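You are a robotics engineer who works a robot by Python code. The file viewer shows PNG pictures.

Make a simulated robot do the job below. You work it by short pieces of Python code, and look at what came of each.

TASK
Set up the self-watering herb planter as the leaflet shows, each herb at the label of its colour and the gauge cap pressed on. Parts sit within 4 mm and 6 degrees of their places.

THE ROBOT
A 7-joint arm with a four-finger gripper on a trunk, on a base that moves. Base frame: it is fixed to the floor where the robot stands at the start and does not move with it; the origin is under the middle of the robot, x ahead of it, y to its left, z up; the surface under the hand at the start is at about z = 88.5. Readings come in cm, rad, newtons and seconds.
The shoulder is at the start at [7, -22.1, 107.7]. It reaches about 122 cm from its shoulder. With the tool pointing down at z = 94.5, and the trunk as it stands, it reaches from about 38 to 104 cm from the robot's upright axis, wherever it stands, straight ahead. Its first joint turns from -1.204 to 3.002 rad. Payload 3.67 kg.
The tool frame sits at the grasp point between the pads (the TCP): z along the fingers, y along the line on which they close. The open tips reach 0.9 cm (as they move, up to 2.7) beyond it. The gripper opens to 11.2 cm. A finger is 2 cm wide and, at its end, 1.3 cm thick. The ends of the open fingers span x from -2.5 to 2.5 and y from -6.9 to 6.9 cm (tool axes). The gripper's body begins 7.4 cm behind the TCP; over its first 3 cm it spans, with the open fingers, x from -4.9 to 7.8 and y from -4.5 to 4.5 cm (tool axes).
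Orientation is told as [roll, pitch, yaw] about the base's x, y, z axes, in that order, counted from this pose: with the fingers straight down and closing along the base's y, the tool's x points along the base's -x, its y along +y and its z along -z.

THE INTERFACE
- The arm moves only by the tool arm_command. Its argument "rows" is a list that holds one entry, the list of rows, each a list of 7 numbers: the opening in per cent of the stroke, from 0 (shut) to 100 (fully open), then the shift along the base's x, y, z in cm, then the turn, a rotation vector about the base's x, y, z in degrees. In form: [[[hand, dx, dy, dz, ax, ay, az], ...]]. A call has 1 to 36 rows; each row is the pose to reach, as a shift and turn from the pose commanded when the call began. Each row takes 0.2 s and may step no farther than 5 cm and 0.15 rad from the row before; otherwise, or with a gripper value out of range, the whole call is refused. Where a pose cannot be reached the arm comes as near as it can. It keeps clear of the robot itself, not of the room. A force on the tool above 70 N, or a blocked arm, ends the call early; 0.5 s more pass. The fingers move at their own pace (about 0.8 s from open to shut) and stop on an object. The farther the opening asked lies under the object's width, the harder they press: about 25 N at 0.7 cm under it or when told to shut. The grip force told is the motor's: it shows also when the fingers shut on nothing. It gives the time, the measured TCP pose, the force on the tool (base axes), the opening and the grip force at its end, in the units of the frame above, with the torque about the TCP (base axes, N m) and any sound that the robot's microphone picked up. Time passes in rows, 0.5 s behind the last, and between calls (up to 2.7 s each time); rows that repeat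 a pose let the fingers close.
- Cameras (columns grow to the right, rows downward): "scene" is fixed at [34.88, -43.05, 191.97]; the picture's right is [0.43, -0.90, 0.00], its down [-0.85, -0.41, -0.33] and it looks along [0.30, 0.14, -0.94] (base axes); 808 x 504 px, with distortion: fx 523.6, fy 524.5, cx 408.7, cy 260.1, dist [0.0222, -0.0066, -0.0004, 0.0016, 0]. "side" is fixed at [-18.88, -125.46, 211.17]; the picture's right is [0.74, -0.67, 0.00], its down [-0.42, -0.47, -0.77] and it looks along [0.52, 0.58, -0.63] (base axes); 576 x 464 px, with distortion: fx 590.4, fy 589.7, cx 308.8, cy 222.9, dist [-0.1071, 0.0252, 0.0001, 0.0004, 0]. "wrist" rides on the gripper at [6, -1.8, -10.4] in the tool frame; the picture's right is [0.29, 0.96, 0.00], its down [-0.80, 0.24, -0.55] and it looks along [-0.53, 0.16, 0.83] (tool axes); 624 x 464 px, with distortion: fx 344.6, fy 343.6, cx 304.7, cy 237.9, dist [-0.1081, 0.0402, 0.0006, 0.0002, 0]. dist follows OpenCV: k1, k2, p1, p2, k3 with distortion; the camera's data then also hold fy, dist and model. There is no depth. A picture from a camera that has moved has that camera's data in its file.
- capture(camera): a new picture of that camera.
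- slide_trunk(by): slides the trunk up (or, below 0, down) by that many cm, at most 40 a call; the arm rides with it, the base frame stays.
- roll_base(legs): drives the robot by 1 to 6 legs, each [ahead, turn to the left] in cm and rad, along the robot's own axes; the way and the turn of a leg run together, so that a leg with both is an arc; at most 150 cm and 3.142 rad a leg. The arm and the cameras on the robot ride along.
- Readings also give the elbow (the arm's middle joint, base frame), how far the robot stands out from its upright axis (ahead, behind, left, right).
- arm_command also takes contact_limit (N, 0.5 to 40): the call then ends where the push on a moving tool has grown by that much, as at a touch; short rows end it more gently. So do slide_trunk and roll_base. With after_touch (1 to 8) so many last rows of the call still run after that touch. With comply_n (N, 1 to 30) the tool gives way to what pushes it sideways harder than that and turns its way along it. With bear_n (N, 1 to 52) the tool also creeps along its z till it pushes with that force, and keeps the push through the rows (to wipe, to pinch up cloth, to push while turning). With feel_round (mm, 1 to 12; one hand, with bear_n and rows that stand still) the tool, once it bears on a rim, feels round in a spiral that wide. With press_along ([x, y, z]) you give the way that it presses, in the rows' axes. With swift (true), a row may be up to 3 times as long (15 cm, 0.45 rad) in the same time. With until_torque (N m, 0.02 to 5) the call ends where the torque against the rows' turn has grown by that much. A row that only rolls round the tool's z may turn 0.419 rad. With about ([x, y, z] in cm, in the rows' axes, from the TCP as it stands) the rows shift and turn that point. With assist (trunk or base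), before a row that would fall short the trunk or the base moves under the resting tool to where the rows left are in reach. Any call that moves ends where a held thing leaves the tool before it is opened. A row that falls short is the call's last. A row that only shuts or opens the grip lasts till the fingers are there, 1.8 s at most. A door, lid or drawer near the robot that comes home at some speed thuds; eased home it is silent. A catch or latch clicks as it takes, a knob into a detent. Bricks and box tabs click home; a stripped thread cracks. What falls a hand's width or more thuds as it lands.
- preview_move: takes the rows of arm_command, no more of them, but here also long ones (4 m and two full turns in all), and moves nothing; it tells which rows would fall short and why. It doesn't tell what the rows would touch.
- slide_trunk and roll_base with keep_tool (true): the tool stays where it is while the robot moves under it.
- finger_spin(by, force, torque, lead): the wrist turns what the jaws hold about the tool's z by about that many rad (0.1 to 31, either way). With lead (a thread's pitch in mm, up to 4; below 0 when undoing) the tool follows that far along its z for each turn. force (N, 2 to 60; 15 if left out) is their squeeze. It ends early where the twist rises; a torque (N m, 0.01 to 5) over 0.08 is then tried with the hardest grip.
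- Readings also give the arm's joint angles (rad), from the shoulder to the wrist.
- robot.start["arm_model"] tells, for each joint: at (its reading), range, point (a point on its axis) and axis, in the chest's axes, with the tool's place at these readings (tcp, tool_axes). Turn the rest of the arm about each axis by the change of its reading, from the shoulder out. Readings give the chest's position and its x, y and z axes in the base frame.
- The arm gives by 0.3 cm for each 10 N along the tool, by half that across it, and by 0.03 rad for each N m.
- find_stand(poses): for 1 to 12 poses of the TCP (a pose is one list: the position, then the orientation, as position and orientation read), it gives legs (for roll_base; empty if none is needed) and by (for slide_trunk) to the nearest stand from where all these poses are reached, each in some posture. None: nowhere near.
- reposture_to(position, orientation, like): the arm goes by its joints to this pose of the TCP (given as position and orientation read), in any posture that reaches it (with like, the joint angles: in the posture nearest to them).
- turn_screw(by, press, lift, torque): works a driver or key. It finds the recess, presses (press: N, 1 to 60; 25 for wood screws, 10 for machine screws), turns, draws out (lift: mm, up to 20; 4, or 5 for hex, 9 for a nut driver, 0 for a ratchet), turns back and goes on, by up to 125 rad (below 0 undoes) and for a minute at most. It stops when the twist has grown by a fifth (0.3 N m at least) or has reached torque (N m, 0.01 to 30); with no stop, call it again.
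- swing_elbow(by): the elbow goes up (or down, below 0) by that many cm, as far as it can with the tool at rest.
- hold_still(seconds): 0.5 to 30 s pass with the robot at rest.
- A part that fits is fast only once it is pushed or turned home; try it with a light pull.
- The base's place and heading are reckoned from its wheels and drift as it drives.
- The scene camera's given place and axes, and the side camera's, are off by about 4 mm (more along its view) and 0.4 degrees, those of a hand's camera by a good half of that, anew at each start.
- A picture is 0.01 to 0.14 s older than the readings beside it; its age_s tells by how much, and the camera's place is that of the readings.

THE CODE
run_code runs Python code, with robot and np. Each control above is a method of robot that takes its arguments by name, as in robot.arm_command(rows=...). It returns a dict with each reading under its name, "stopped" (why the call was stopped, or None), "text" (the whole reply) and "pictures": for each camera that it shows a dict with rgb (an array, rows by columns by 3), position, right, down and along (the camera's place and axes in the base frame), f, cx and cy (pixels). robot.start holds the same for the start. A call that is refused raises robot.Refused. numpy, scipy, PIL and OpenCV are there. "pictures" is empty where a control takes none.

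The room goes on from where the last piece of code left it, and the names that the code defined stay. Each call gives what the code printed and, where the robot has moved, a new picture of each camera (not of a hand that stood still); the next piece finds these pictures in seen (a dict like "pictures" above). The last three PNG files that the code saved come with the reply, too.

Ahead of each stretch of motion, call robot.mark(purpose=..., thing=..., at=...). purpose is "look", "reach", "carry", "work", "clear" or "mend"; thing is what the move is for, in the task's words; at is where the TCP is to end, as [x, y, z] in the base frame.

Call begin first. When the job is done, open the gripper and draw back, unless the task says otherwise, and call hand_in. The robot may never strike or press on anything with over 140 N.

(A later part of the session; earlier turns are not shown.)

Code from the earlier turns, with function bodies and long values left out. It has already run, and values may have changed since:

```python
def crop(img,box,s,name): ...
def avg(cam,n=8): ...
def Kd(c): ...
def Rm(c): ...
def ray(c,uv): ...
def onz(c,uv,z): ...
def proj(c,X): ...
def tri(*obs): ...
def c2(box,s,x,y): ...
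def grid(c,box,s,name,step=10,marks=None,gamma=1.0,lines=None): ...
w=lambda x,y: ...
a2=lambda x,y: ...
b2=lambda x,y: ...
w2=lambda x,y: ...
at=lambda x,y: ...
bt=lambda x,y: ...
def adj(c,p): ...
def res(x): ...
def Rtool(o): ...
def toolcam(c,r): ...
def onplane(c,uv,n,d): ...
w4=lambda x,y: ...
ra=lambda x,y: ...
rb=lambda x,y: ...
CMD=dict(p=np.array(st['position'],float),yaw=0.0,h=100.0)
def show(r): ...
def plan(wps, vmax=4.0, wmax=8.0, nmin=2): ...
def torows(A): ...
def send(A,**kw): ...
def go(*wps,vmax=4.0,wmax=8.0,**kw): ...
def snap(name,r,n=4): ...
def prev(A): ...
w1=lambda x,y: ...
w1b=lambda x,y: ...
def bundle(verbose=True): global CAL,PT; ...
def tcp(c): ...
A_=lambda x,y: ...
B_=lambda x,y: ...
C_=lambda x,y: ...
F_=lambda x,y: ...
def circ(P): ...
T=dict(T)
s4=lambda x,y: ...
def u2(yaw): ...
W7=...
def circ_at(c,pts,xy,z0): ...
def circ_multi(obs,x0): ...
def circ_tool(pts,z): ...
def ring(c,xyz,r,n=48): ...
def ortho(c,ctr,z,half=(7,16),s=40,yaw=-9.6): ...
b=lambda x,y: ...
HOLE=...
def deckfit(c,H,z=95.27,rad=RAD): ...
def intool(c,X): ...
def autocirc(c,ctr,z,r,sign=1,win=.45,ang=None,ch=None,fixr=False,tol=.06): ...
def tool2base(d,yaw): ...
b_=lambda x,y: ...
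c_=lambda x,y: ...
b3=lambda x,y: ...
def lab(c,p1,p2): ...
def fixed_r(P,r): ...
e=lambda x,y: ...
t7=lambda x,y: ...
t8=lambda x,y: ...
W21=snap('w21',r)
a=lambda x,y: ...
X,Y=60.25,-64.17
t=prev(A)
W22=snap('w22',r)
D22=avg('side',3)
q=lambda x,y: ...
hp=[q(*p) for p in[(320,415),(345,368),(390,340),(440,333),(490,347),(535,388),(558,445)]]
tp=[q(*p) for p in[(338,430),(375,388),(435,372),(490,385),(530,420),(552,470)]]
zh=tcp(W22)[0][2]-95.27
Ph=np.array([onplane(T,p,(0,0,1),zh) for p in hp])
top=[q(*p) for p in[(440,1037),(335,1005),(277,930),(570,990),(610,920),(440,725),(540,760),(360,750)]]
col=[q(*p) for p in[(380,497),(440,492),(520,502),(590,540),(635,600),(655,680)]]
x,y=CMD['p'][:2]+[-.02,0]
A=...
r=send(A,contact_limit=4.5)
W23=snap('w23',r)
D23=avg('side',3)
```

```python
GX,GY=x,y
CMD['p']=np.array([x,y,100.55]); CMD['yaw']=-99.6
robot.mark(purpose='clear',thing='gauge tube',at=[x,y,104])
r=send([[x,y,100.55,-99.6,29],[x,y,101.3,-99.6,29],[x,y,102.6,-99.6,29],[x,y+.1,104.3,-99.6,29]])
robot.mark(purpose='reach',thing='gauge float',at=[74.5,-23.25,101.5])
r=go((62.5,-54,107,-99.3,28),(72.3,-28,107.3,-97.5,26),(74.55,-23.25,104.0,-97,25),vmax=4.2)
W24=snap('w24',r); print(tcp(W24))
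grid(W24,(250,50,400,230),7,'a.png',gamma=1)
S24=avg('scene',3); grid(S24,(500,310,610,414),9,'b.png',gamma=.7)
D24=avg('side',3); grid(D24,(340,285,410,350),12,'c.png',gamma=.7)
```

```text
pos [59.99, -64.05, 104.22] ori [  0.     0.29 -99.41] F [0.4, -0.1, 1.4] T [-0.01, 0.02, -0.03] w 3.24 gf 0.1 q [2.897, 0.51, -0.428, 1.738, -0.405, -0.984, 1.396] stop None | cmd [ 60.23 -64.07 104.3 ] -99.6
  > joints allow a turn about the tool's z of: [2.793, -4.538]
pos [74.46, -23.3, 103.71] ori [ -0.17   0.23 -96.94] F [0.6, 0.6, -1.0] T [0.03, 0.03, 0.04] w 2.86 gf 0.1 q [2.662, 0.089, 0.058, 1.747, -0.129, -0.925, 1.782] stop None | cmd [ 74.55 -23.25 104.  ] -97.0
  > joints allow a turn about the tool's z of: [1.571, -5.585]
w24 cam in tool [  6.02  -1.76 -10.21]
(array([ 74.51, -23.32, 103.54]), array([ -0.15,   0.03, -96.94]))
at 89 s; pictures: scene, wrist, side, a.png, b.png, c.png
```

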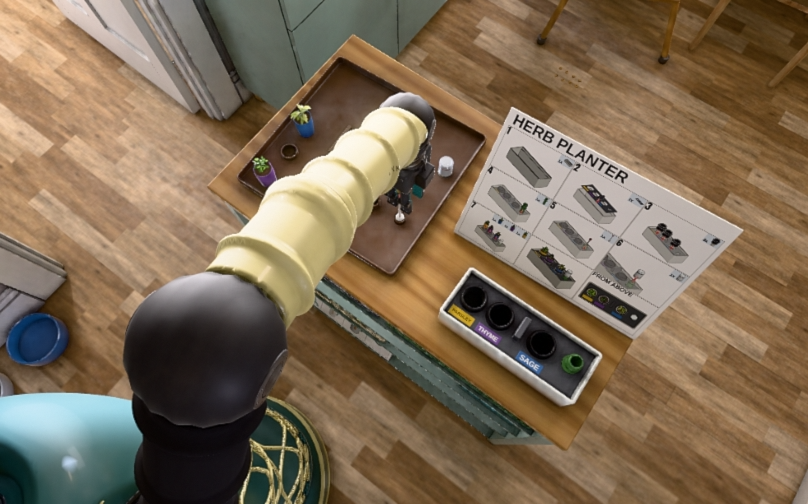

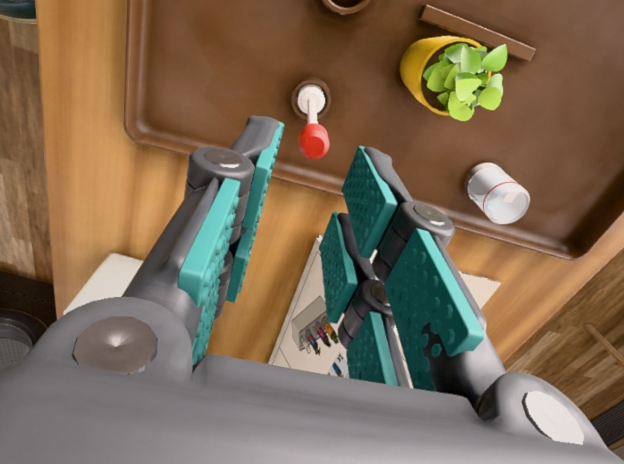

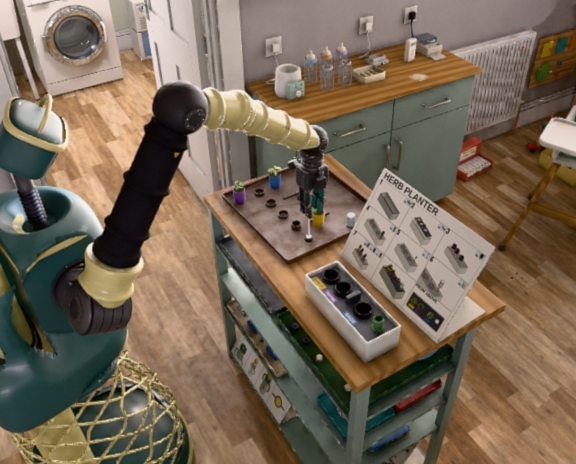

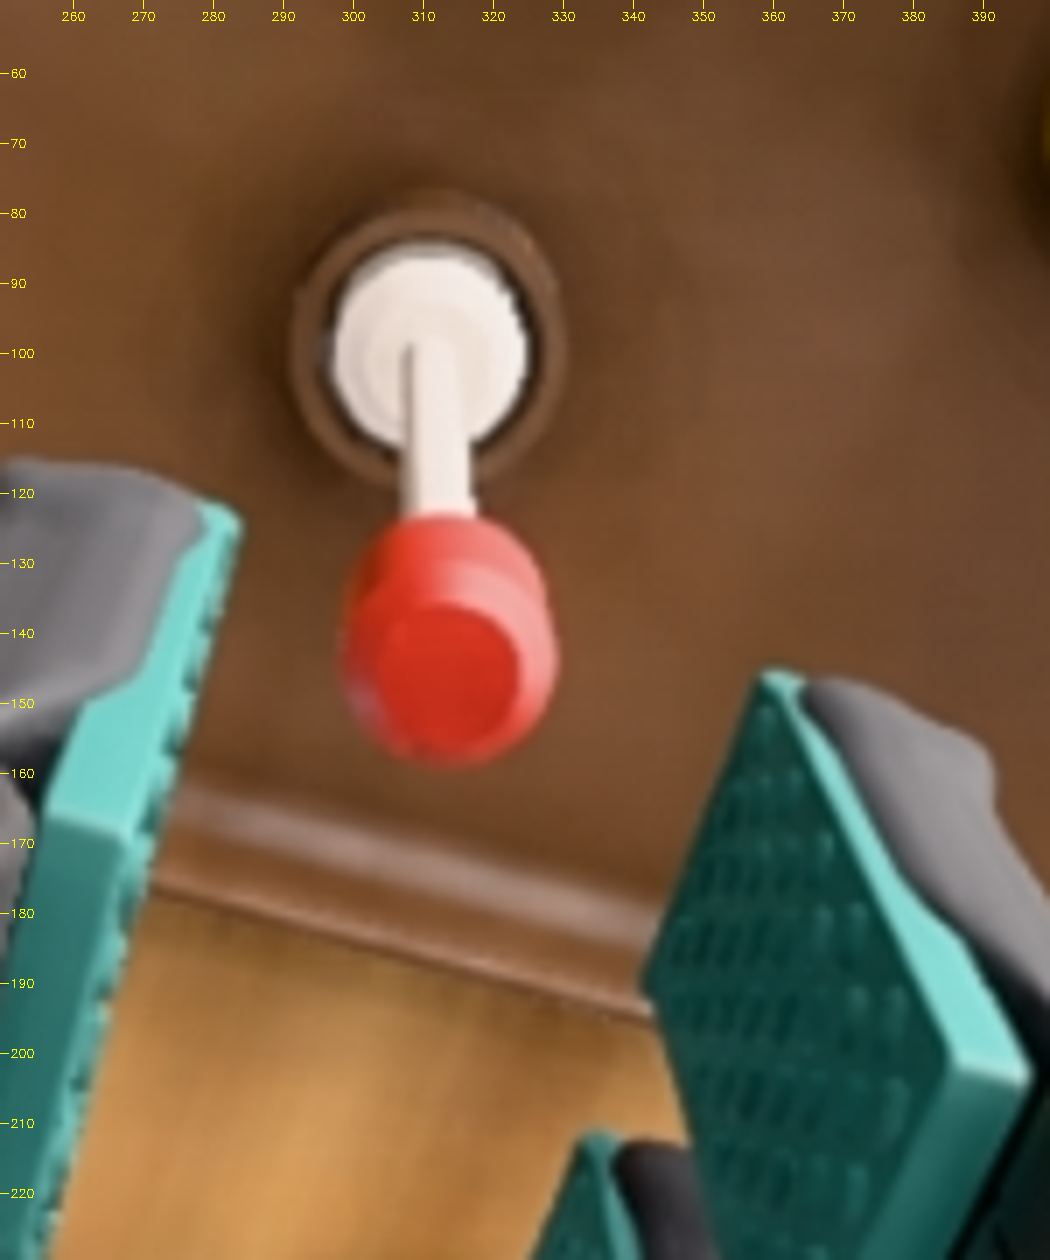

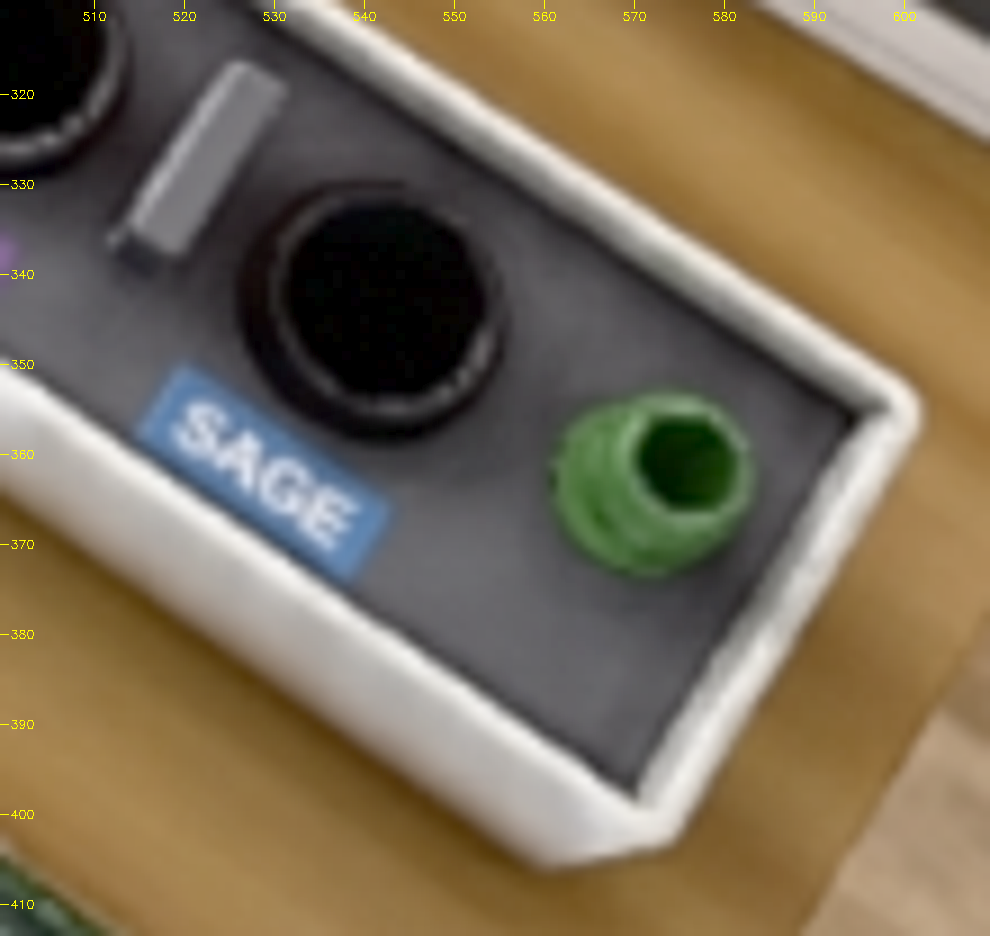

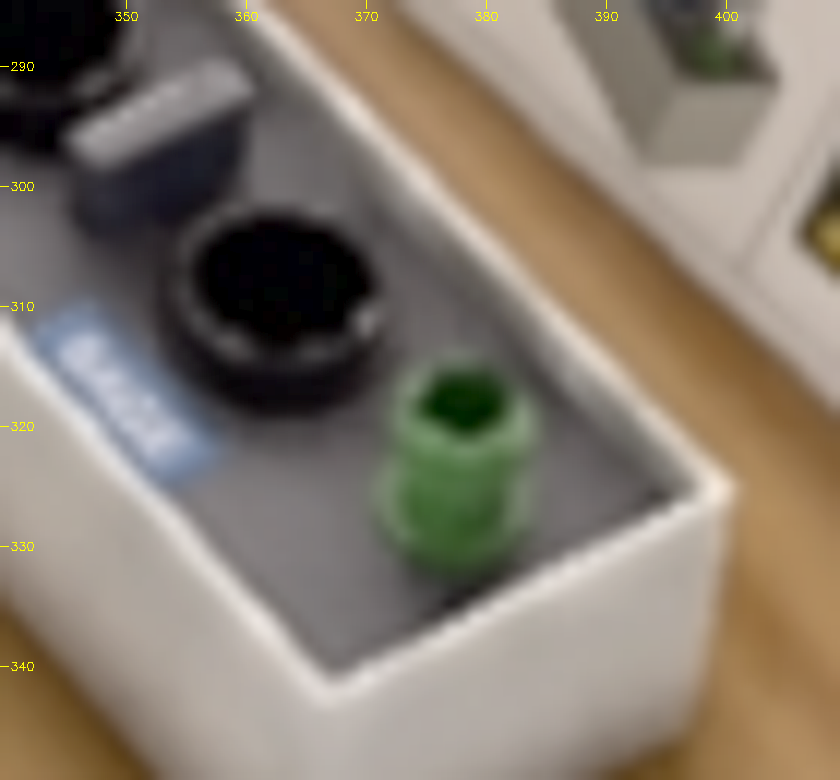

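```python
q=lambda x,y:c2((250,50),7,x,y); q21=lambda x,y:c2((245,190),10,x,y)
rt,e_=tri((W24,q(448,675)),(W21,q21(213,1203)),(W7,a(73,1430))); print('red top',rt,e_,intool(W24,rt))
fb,e_=tri((W24,q(431,355)),(W21,q21(333,278))); print('bulb top',fb,e_,intool(W24,fb))
print('top face',circ(onz(W24,[q(*p) for p in[(448,604),(377,672),(450,745),(520,672)]],rt[2])))
print('chamfer base',circ_at(W24,[q(*p) for p in[(450,562),(341,650),(380,740),(450,768),(530,735),(559,655)]],rt[:2],99.5))
print('knob bottom',circ_at(W24,[q(*p) for p in[(445,513),(385,535),(355,580),(510,538),(545,600)]],rt[:2],98.5))
print('bulb',circ(onz(W24,[q(*p) for p in[(430,256),(333,352),(360,420),(500,425),(527,350),(495,282),(360,285)]],fb[2])))
grid(W24,(455,150,545,235),12,'a.png',gamma=1.8)
grid(W24,(390,20,520,130),9,'b.png',gamma=1)
```

```text
red top [ 74.65 -21.74  99.91] [0.05, 0.03, 0.08] [ 1.59 -0.04  3.64]
bulb top [ 74.61 -21.73  90.66] [0.01, 0.01] [ 1.59 -0.06 12.89]
top face (array([ 74.6 , -21.74]), np.float64(0.432), 0.005)
chamfer base (array([99.69,  0.65]), np.float64(0.023))
knob bottom (array([98.52,  0.62]), np.float64(0.023))
bulb (array([ 74.62, -21.74]), np.float64(0.899), 0.011)
at 89 s; pictures: a.png, b.png
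```

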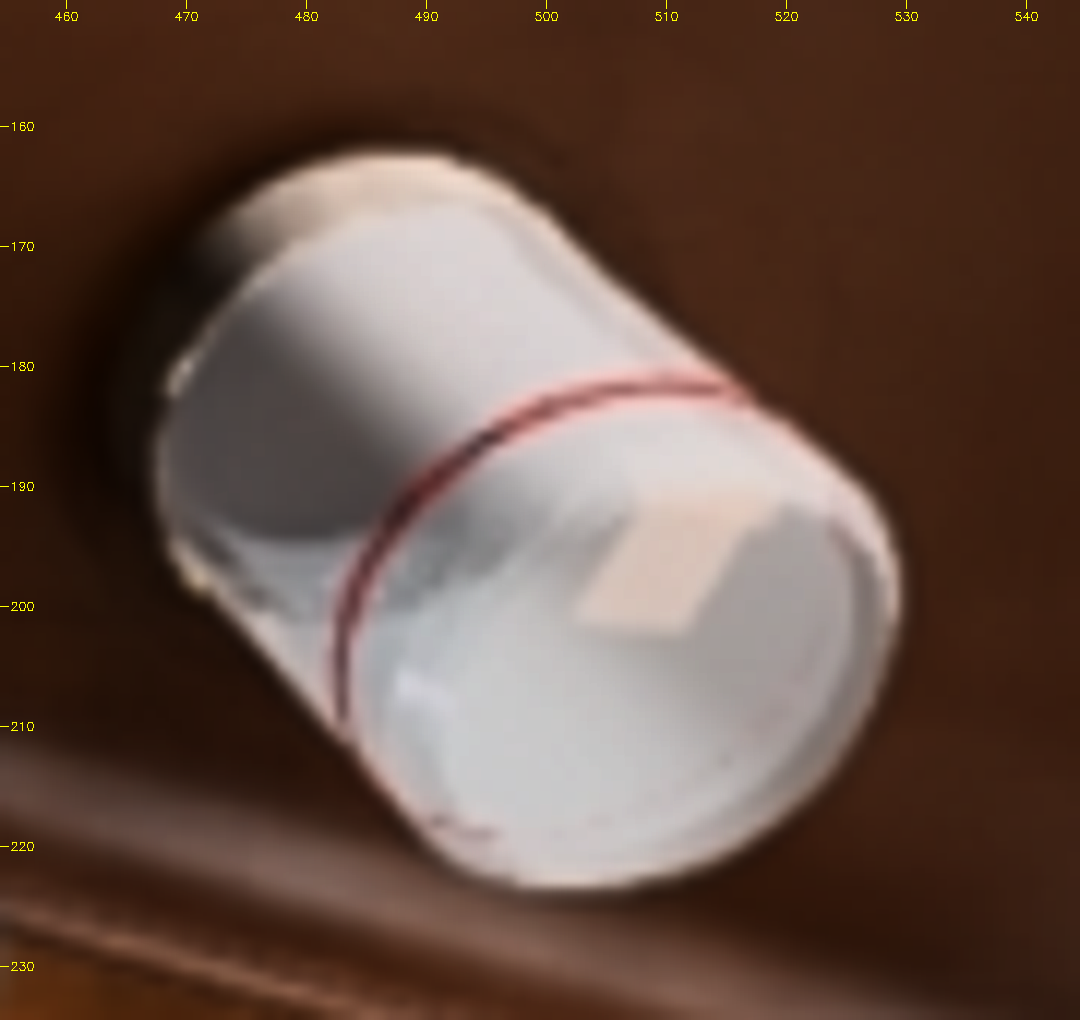

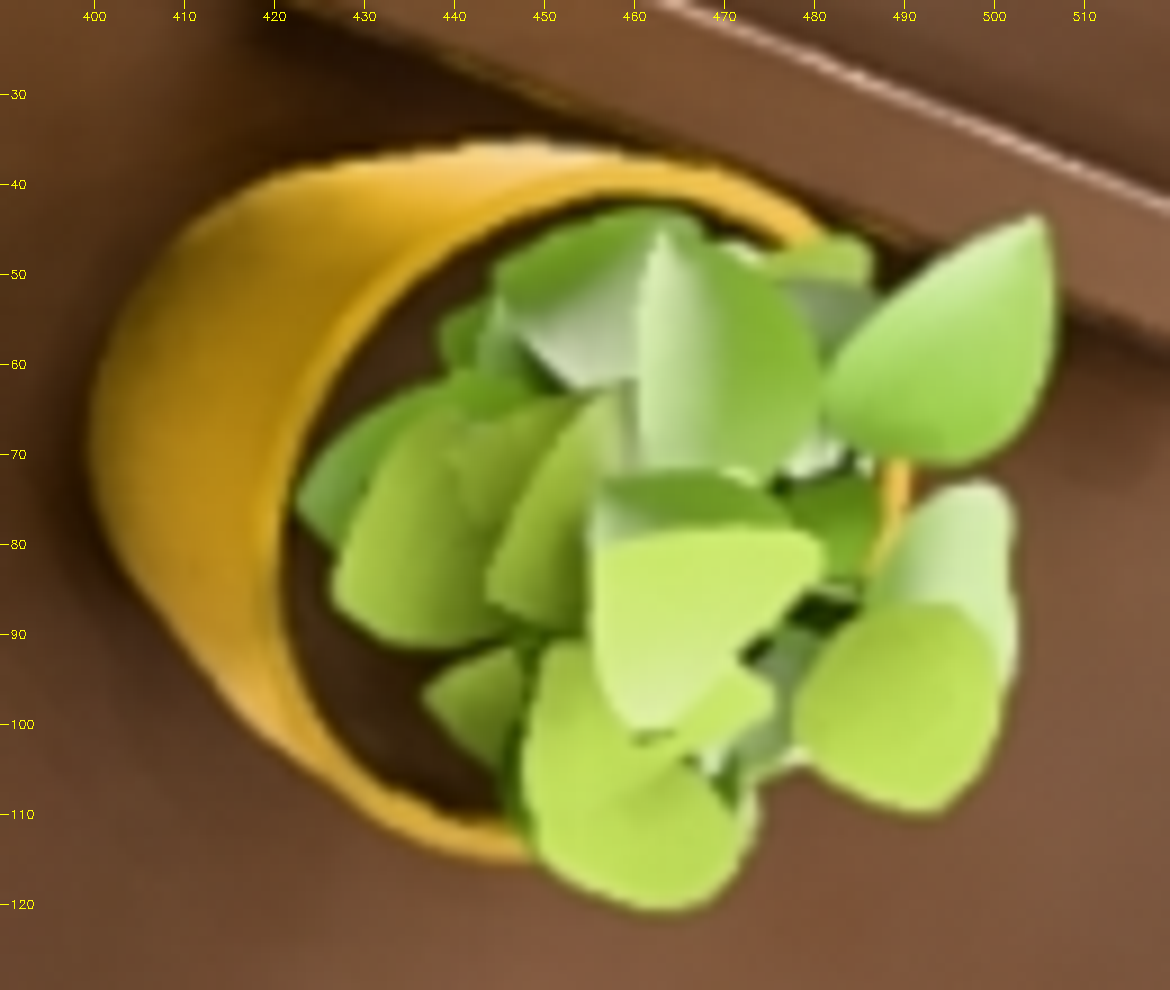

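```python
CMD['p'][2]-=.25
x,y=CMD['p'][0]+.02,CMD['p'][1]+.07
r=send([[x,y,103.1,-97,23],[x,y,102.3,-97,21],[x,y,101.7,-97,20],[x,y,101.36,-97,20],[x,y,101.36,-97,6]])
Wg=snap('g5',r); print(tcp(Wg))
grid(Wg,(250,50,400,230),7,'a.png')
```

```text
pos [74.44, -23.0, 101.25] ori [ -0.29   0.23 -96.94] F [0.1, -1.0, 1.2] T [-0.03, 0.0, 0.0] w 1.36 gf 19.6 q [2.635, 0.091, 0.061, 1.761, -0.136, -0.887, 1.791] stop None | cmd [ 74.57 -23.18 101.36] -97.0
  > joints allow a turn about the tool's z of: [1.571, -5.585]
g5 cam in tool [  5.94  -1.71 -10.48]
(array([ 74.53, -23.09, 101.34]), array([ -0.22,   0.15, -96.98]))
at 90 s; pictures: scene, wrist, side, a.png
```

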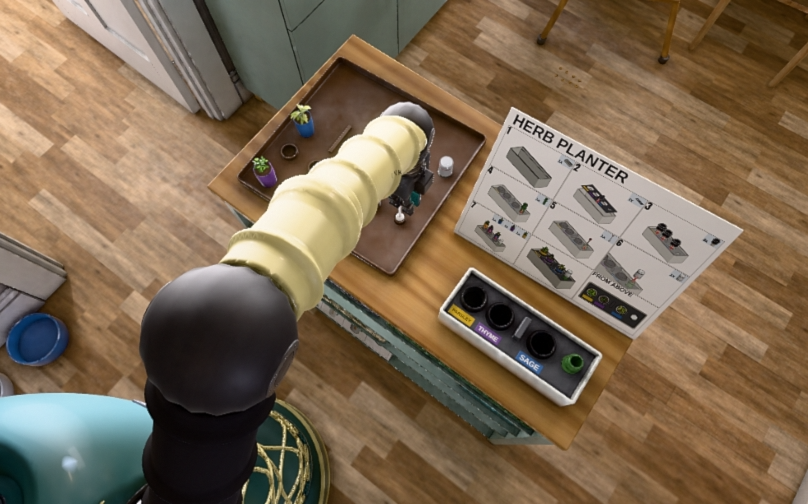

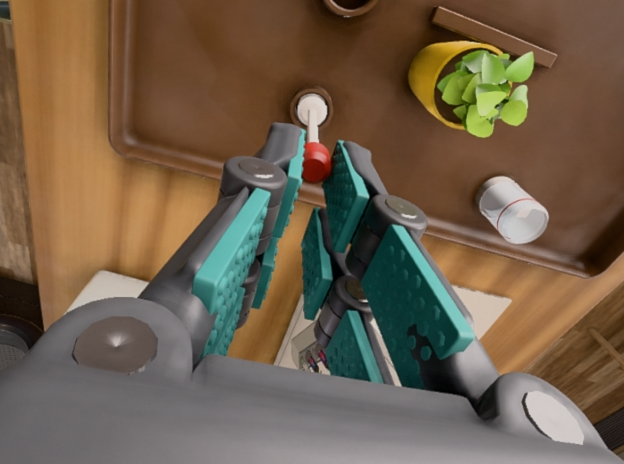

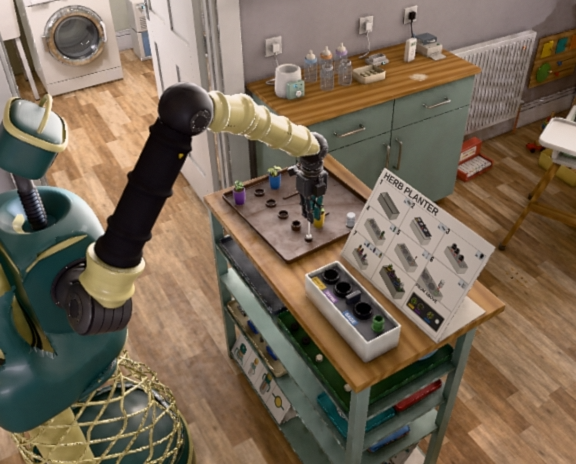

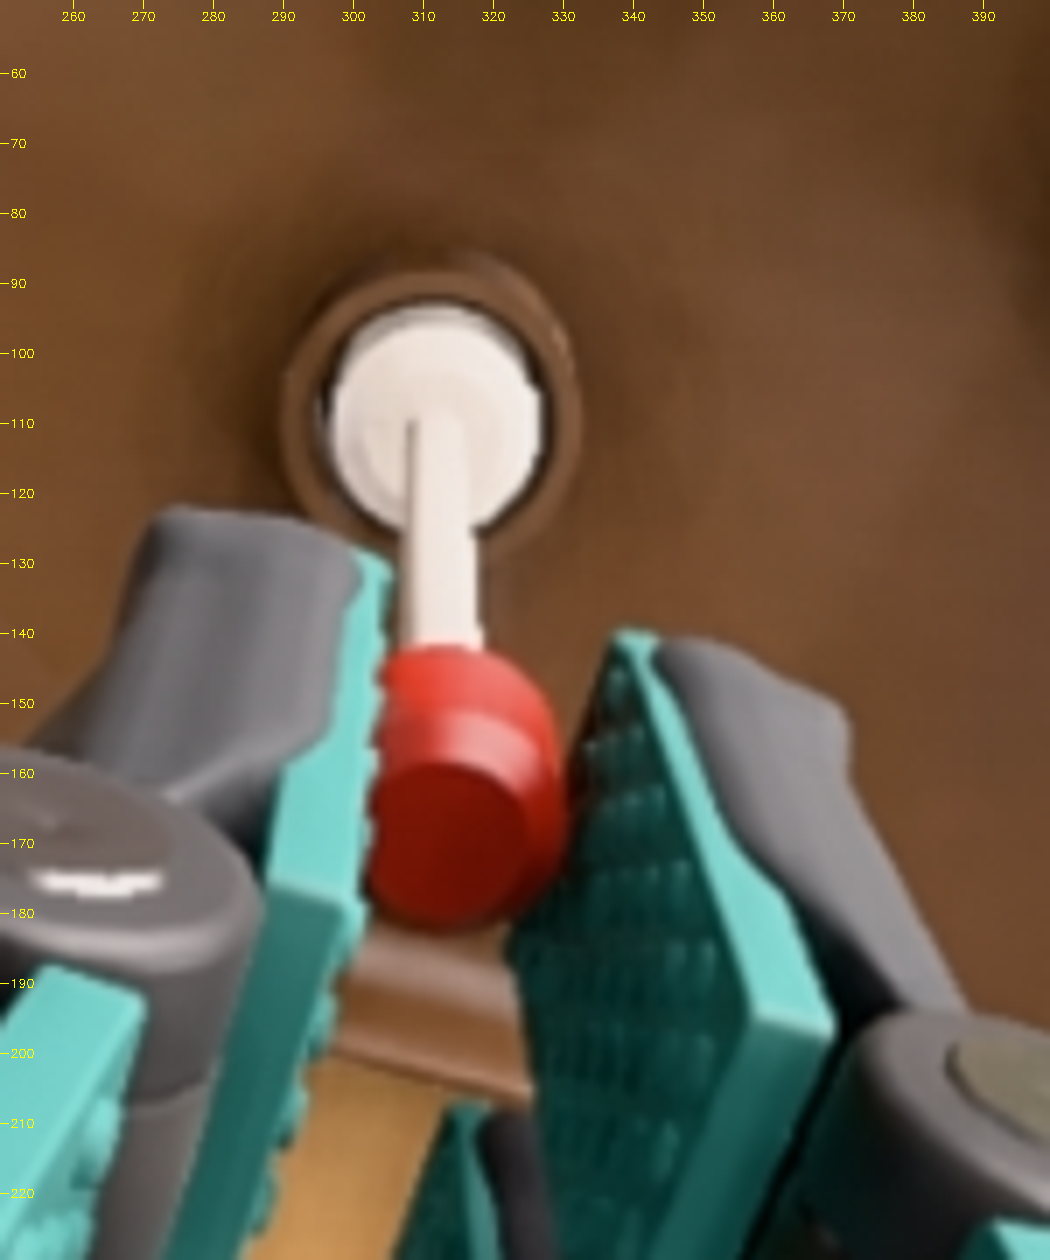

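```python
robot.mark(purpose='carry',thing='gauge float',at=[60.0,-65.55,101.4])
X,Y=GX-.233,GY-1.38
A=plan([(x,y,105,-97,6),(72,-27,111,-97.5,6),(62.5,-56,113.5,-99.3,6),(X,Y,112.5,-99.6,6)],vmax=3.4)
t=prev(A); print(len(A),t)
if 'every row' in t:
    r=send(A); W25=snap('w25',r); print(tcp(W25))
    grid(W25,(250,40,400,220),7,'a.png',gamma=1)
    D25=avg('side',3); grid(D25,(345,260,415,345),12,'c.png',gamma=.8)
    S25=avg('scene',3); grid(S25,(540,300,660,400),9,'b.png',gamma=.8)
```

```text
18 every row is in reach
pos [59.86, -65.66, 112.59] ori [  0.11   0.17 -99.81] F [0.3, 0.8, 0.0] T [0.03, 0.0, -0.02] w 1.36 gf 18.9 q [2.93, 0.429, -0.478, 1.642, -0.297, -1.117, 1.295] stop None | cmd [ 60.   -65.55 112.5 ] -99.6
  > joints allow a turn about the tool's z of: [2.793, -4.363]
w25 cam in tool [  5.96  -1.78 -10.18]
(array([ 59.91, -65.69, 112.36]), array([  0.21,   0.24, -99.69]))
at 94 s; pictures: scene, wrist, side, a.png, c.png, b.png
```

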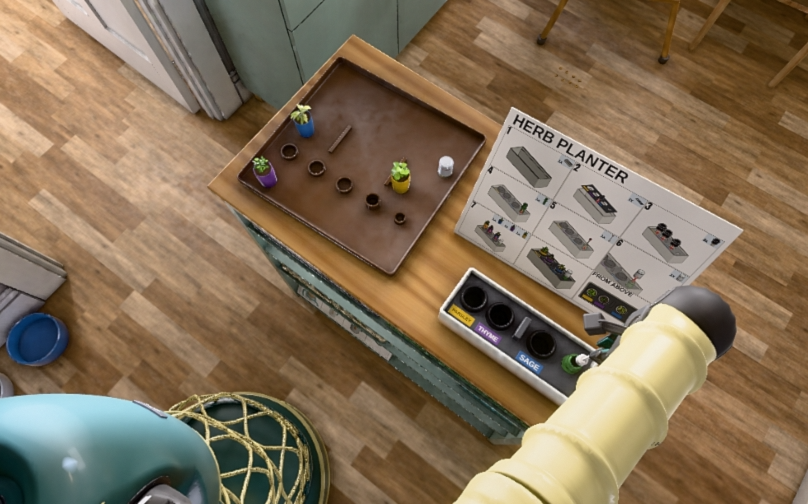

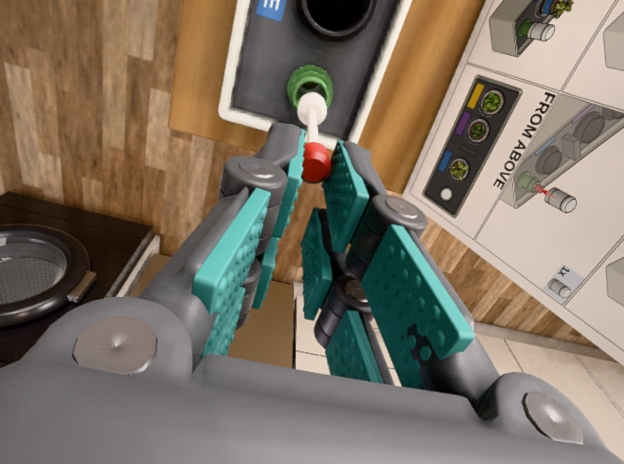

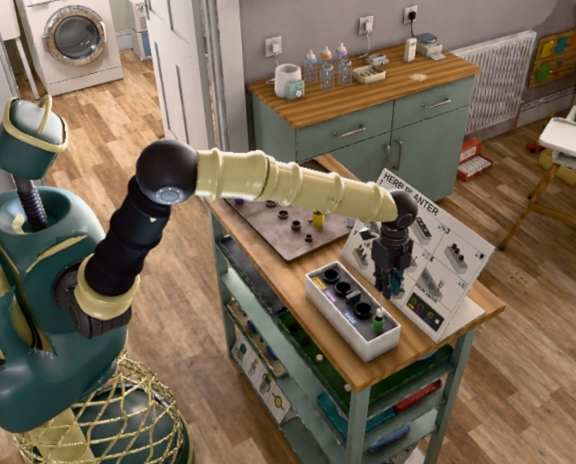

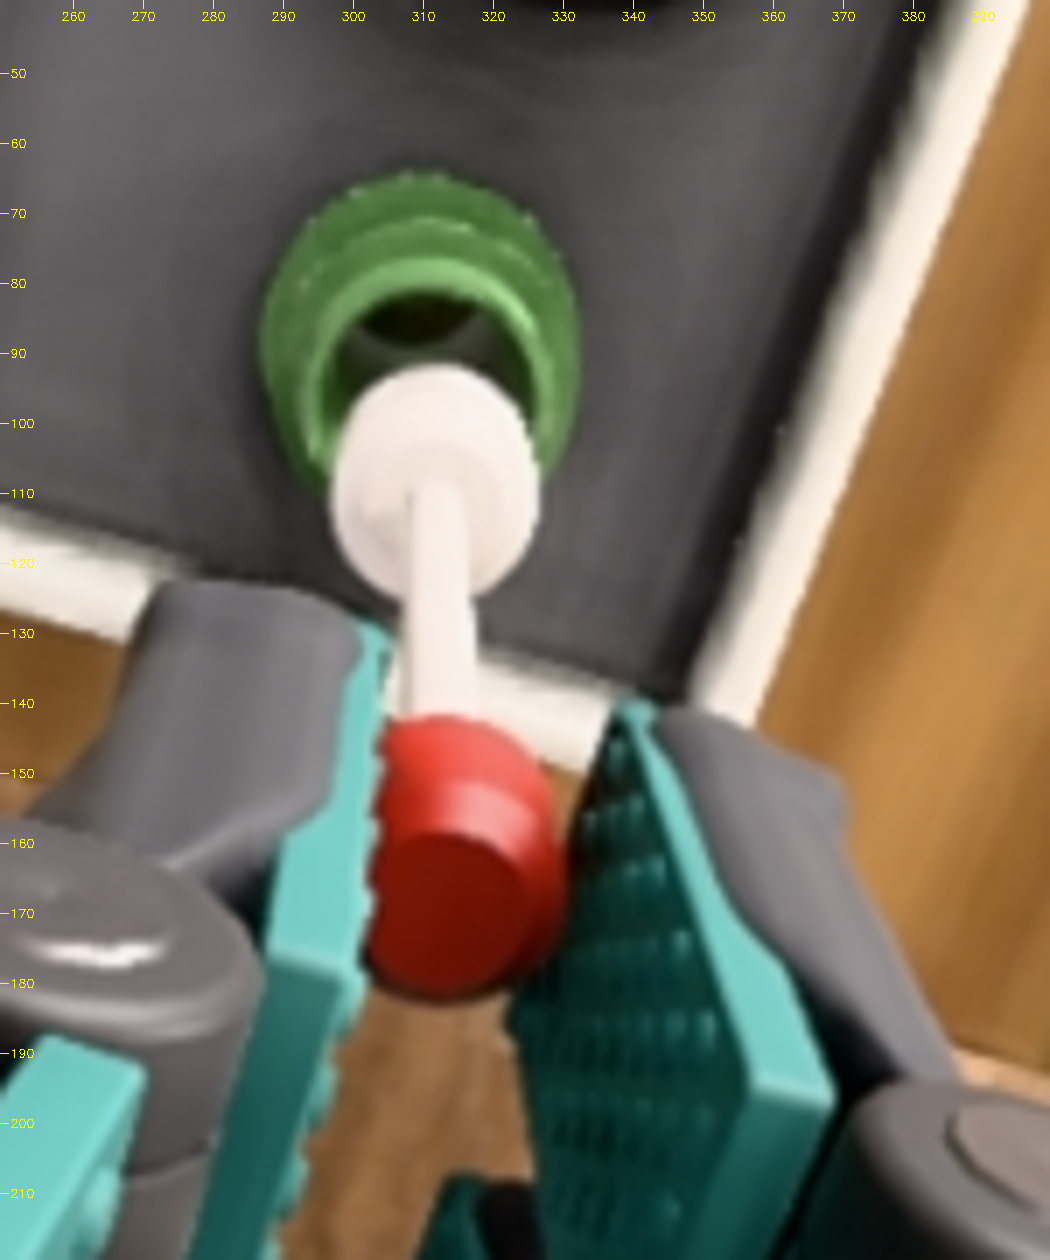

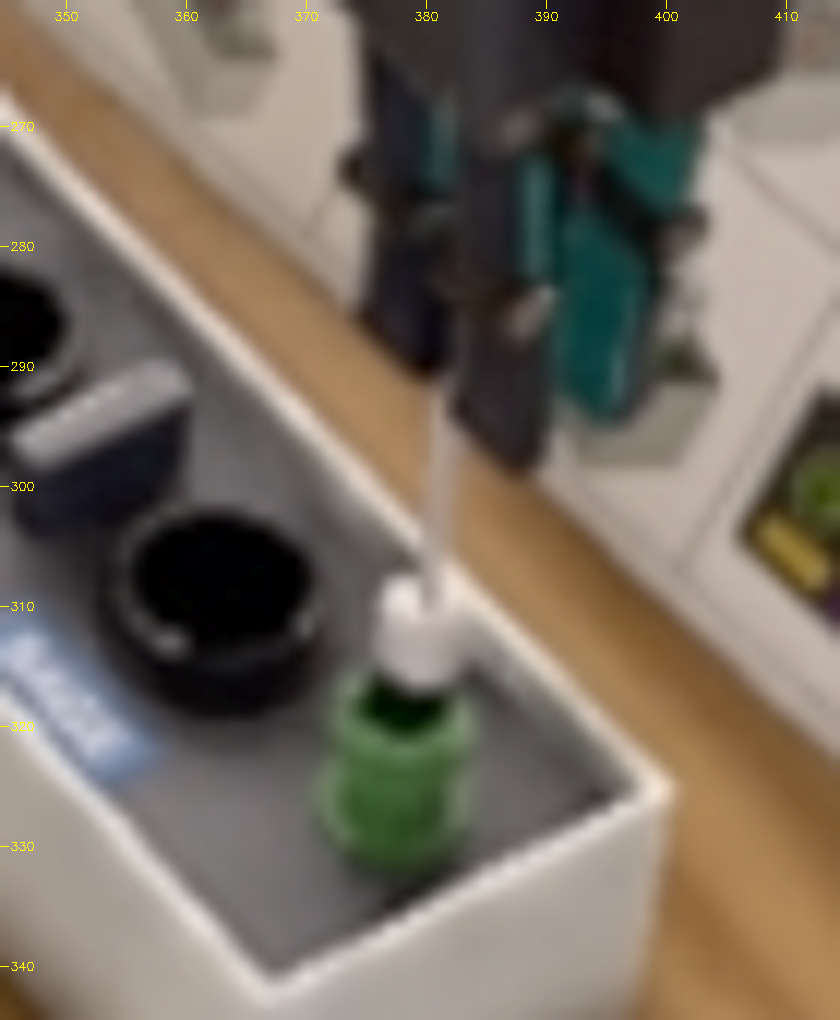

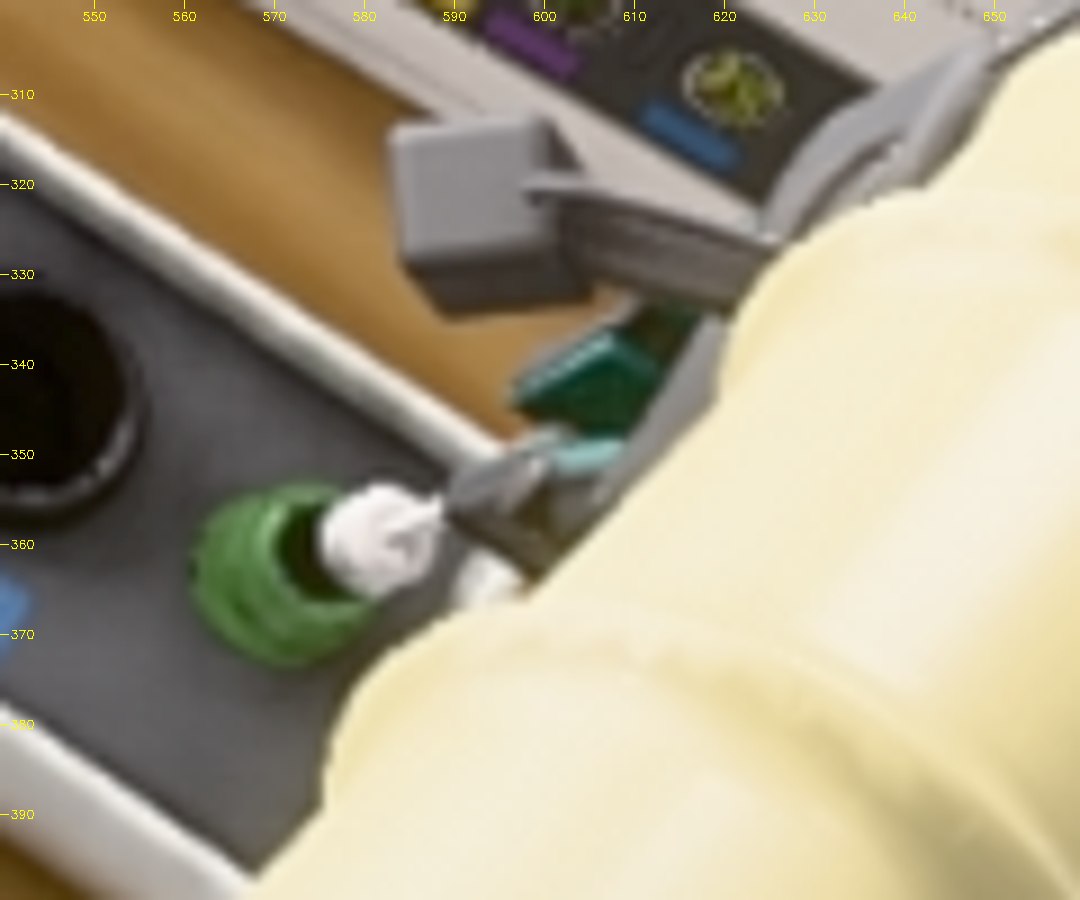

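```python
q=lambda x,y:c2((250,40),7,x,y)
z25=tcp(W25)[0][2]
tp=lambda pts,z:np.array([onplane(T,q(*p),(0,0,1),z) for p in pts])
mouth=[(430,293),(370,310),(332,355),(319,410),(490,308),(527,355),(538,405)]
for zt in(98.5,98.7):
    P_=tp(mouth,z25-zt); print('mouth',zt,circ(P_),fixed_r(P_,1.04)[0])
P_=tp([(425,215),(350,240),(300,300),(510,245),(560,310),(580,380),(282,380)],z25-97.8); print('ring',circ(P_),fixed_r(P_,1.51)[0])
P_=tp([(420,172),(320,210),(262,320),(280,430),(525,215),(578,310)],z25-95.45); print('collar',circ(P_),fixed_r(P_,1.68)[0])
for zt in(10.5,10.7):
    P_=tp([(331,500),(350,560),(390,595),(490,592),(528,550),(541,490)],zt); print('bulb top',zt,circ(P_),fixed_r(P_,.9)[0])
for zt in(11.9,12.3):
    P_=tp([(435,363),(380,380),(345,425),(490,380),(525,425)],zt); print('bulb bot',zt,circ(P_),fixed_r(P_,.9)[0])
print('knob',circ(tp([(445,832),(372,915),(445,992),(527,915)],1.35)))
```

```text
mouth 98.5 (array([ 1.57, -0.04]), np.float64(1.053), 0.01) [ 1.59 -0.05]
mouth 98.7 (array([ 1.61, -0.06]), np.float64(1.045), 0.009) [ 1.61 -0.06]
ring (array([ 1.74, -0.09]), np.float64(1.455), 0.027) [ 1.67 -0.07]
collar (array([ 1.58, -0.11]), np.float64(1.733), 0.017) [ 1.63 -0.14]
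bulb top 10.5 (array([1.44, 0.01]), np.float64(0.888), 0.005) [1.46 0.  ]
bulb top 10.7 (array([1.4 , 0.03]), np.float64(0.896), 0.005) [1.4  0.03]
bulb bot 11.9 (array([1.47, 0.01]), np.float64(0.867), 0.002) [1.43 0.02]
bulb bot 12.3 (array([1.39, 0.04]), np.float64(0.882), 0.002) [1.37 0.05]
knob (array([ 1.45, -0.09]), np.float64(0.425), 0.022)
at 94 s; pictures: none, as the robot has not moved
```

```python
x,y=CMD['p'][:2]+[-.05,.14]
r=send([[x,y,112.1,-99.6,6],[x,y,111.7,-99.6,6],[x,y,111.45,-99.6,6]])
W26=snap('w26',r); print(tcp(W26))
grid(W26,(275,55,350,135),14,'a.png',gamma=1)
```

```text
pos [59.9, -65.44, 111.5] ori [  0.11   0.17 -99.81] F [0.3, 0.3, 0.1] T [0.01, 0.02, 0.01] w 1.36 gf 18.7 q [2.89, 0.375, -0.529, 1.656, -0.202, -1.08, 1.222] stop None | cmd [ 59.95 -65.41 111.45] -99.6
  > joints allow a turn about the tool's z of: [2.793, -4.363]
w26 cam in tool [  6.    -1.79 -10.23]
(array([ 59.92, -65.43, 111.32]), array([  0.17,   0.23, -99.78]))
at 95 s; pictures: scene, wrist, side, a.png
```

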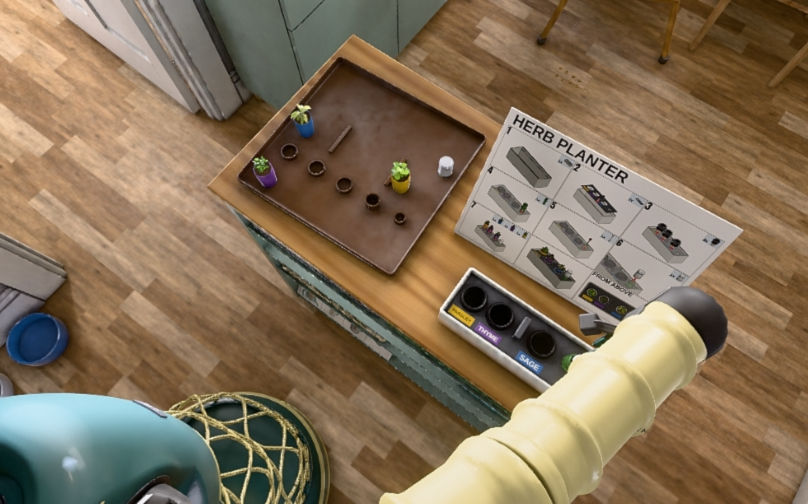

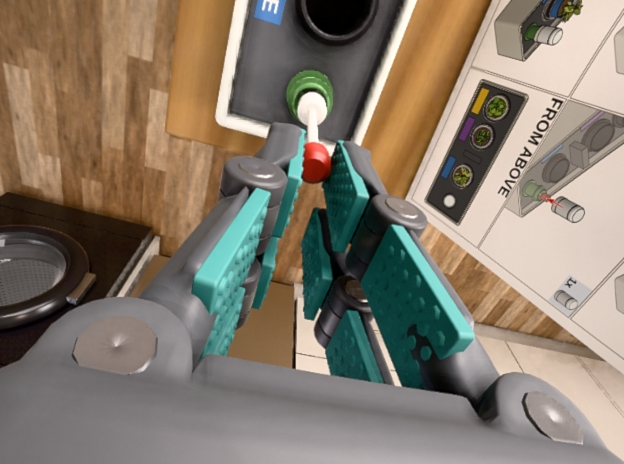

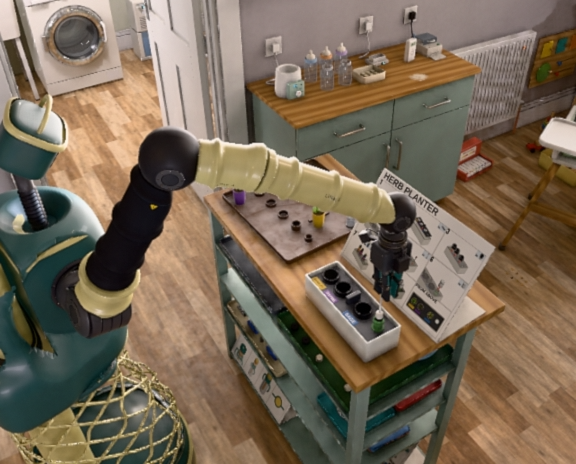

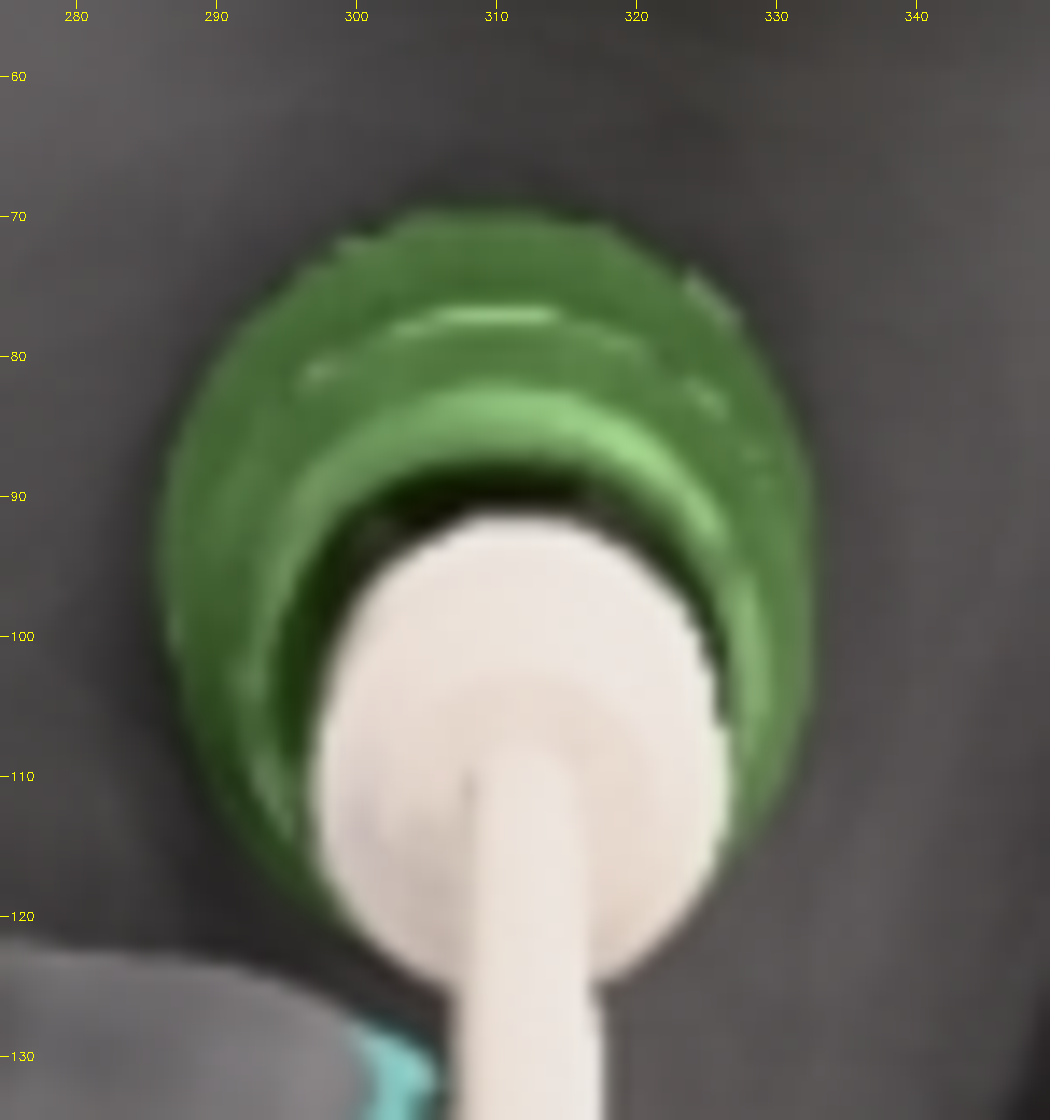

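```python
x,y=CMD['p'][:2]+[-.06,.01]
zs=[111.15,110.85,110.5]+list(np.arange(110,102.4,-.5))+[102.1,101.8,101.55,101.35,101.2]
r=send([[x,y,z,-99.6,6] for z in zs],contact_limit=2.5)
W27=snap('w27',r); print(tcp(W27))
grid(W27,(250,40,400,220),7,'a.png',gamma=.8)
D27=avg('side',3); grid(D27,(345,260,415,345),12,'c.png',gamma=.8)
```

```text
pos [59.74, -65.44, 101.84] ori [  0.11   0.17 -99.69] F [-0.2, 0.0, 0.8] T [0.01, 0.02, -0.01] w 1.36 gf 18.9 q [2.806, 0.421, -0.532, 1.742, -0.208, -0.904, 1.223] stop stopped in row 23: the force on the tool changed by as much as was asked; the commanded pose now lies on the row's line, as far along as the tool got | cmd [ 59.74 -65.44 101.84] -99.69465635276325
  > joints allow a turn about the tool's z of: [2.793, -4.538]
  > stopped in row 23: the force on the tool changed by as much as was asked; the commanded pose now lies on the row's line, as far along as the tool got
w27 cam in tool [  6.03  -1.72 -10.25]
(array([ 59.8 , -65.42, 101.69]), array([  0.  ,   0.14, -99.73]))
at 100 s; pictures: scene, wrist, side, a.png, c.png
```

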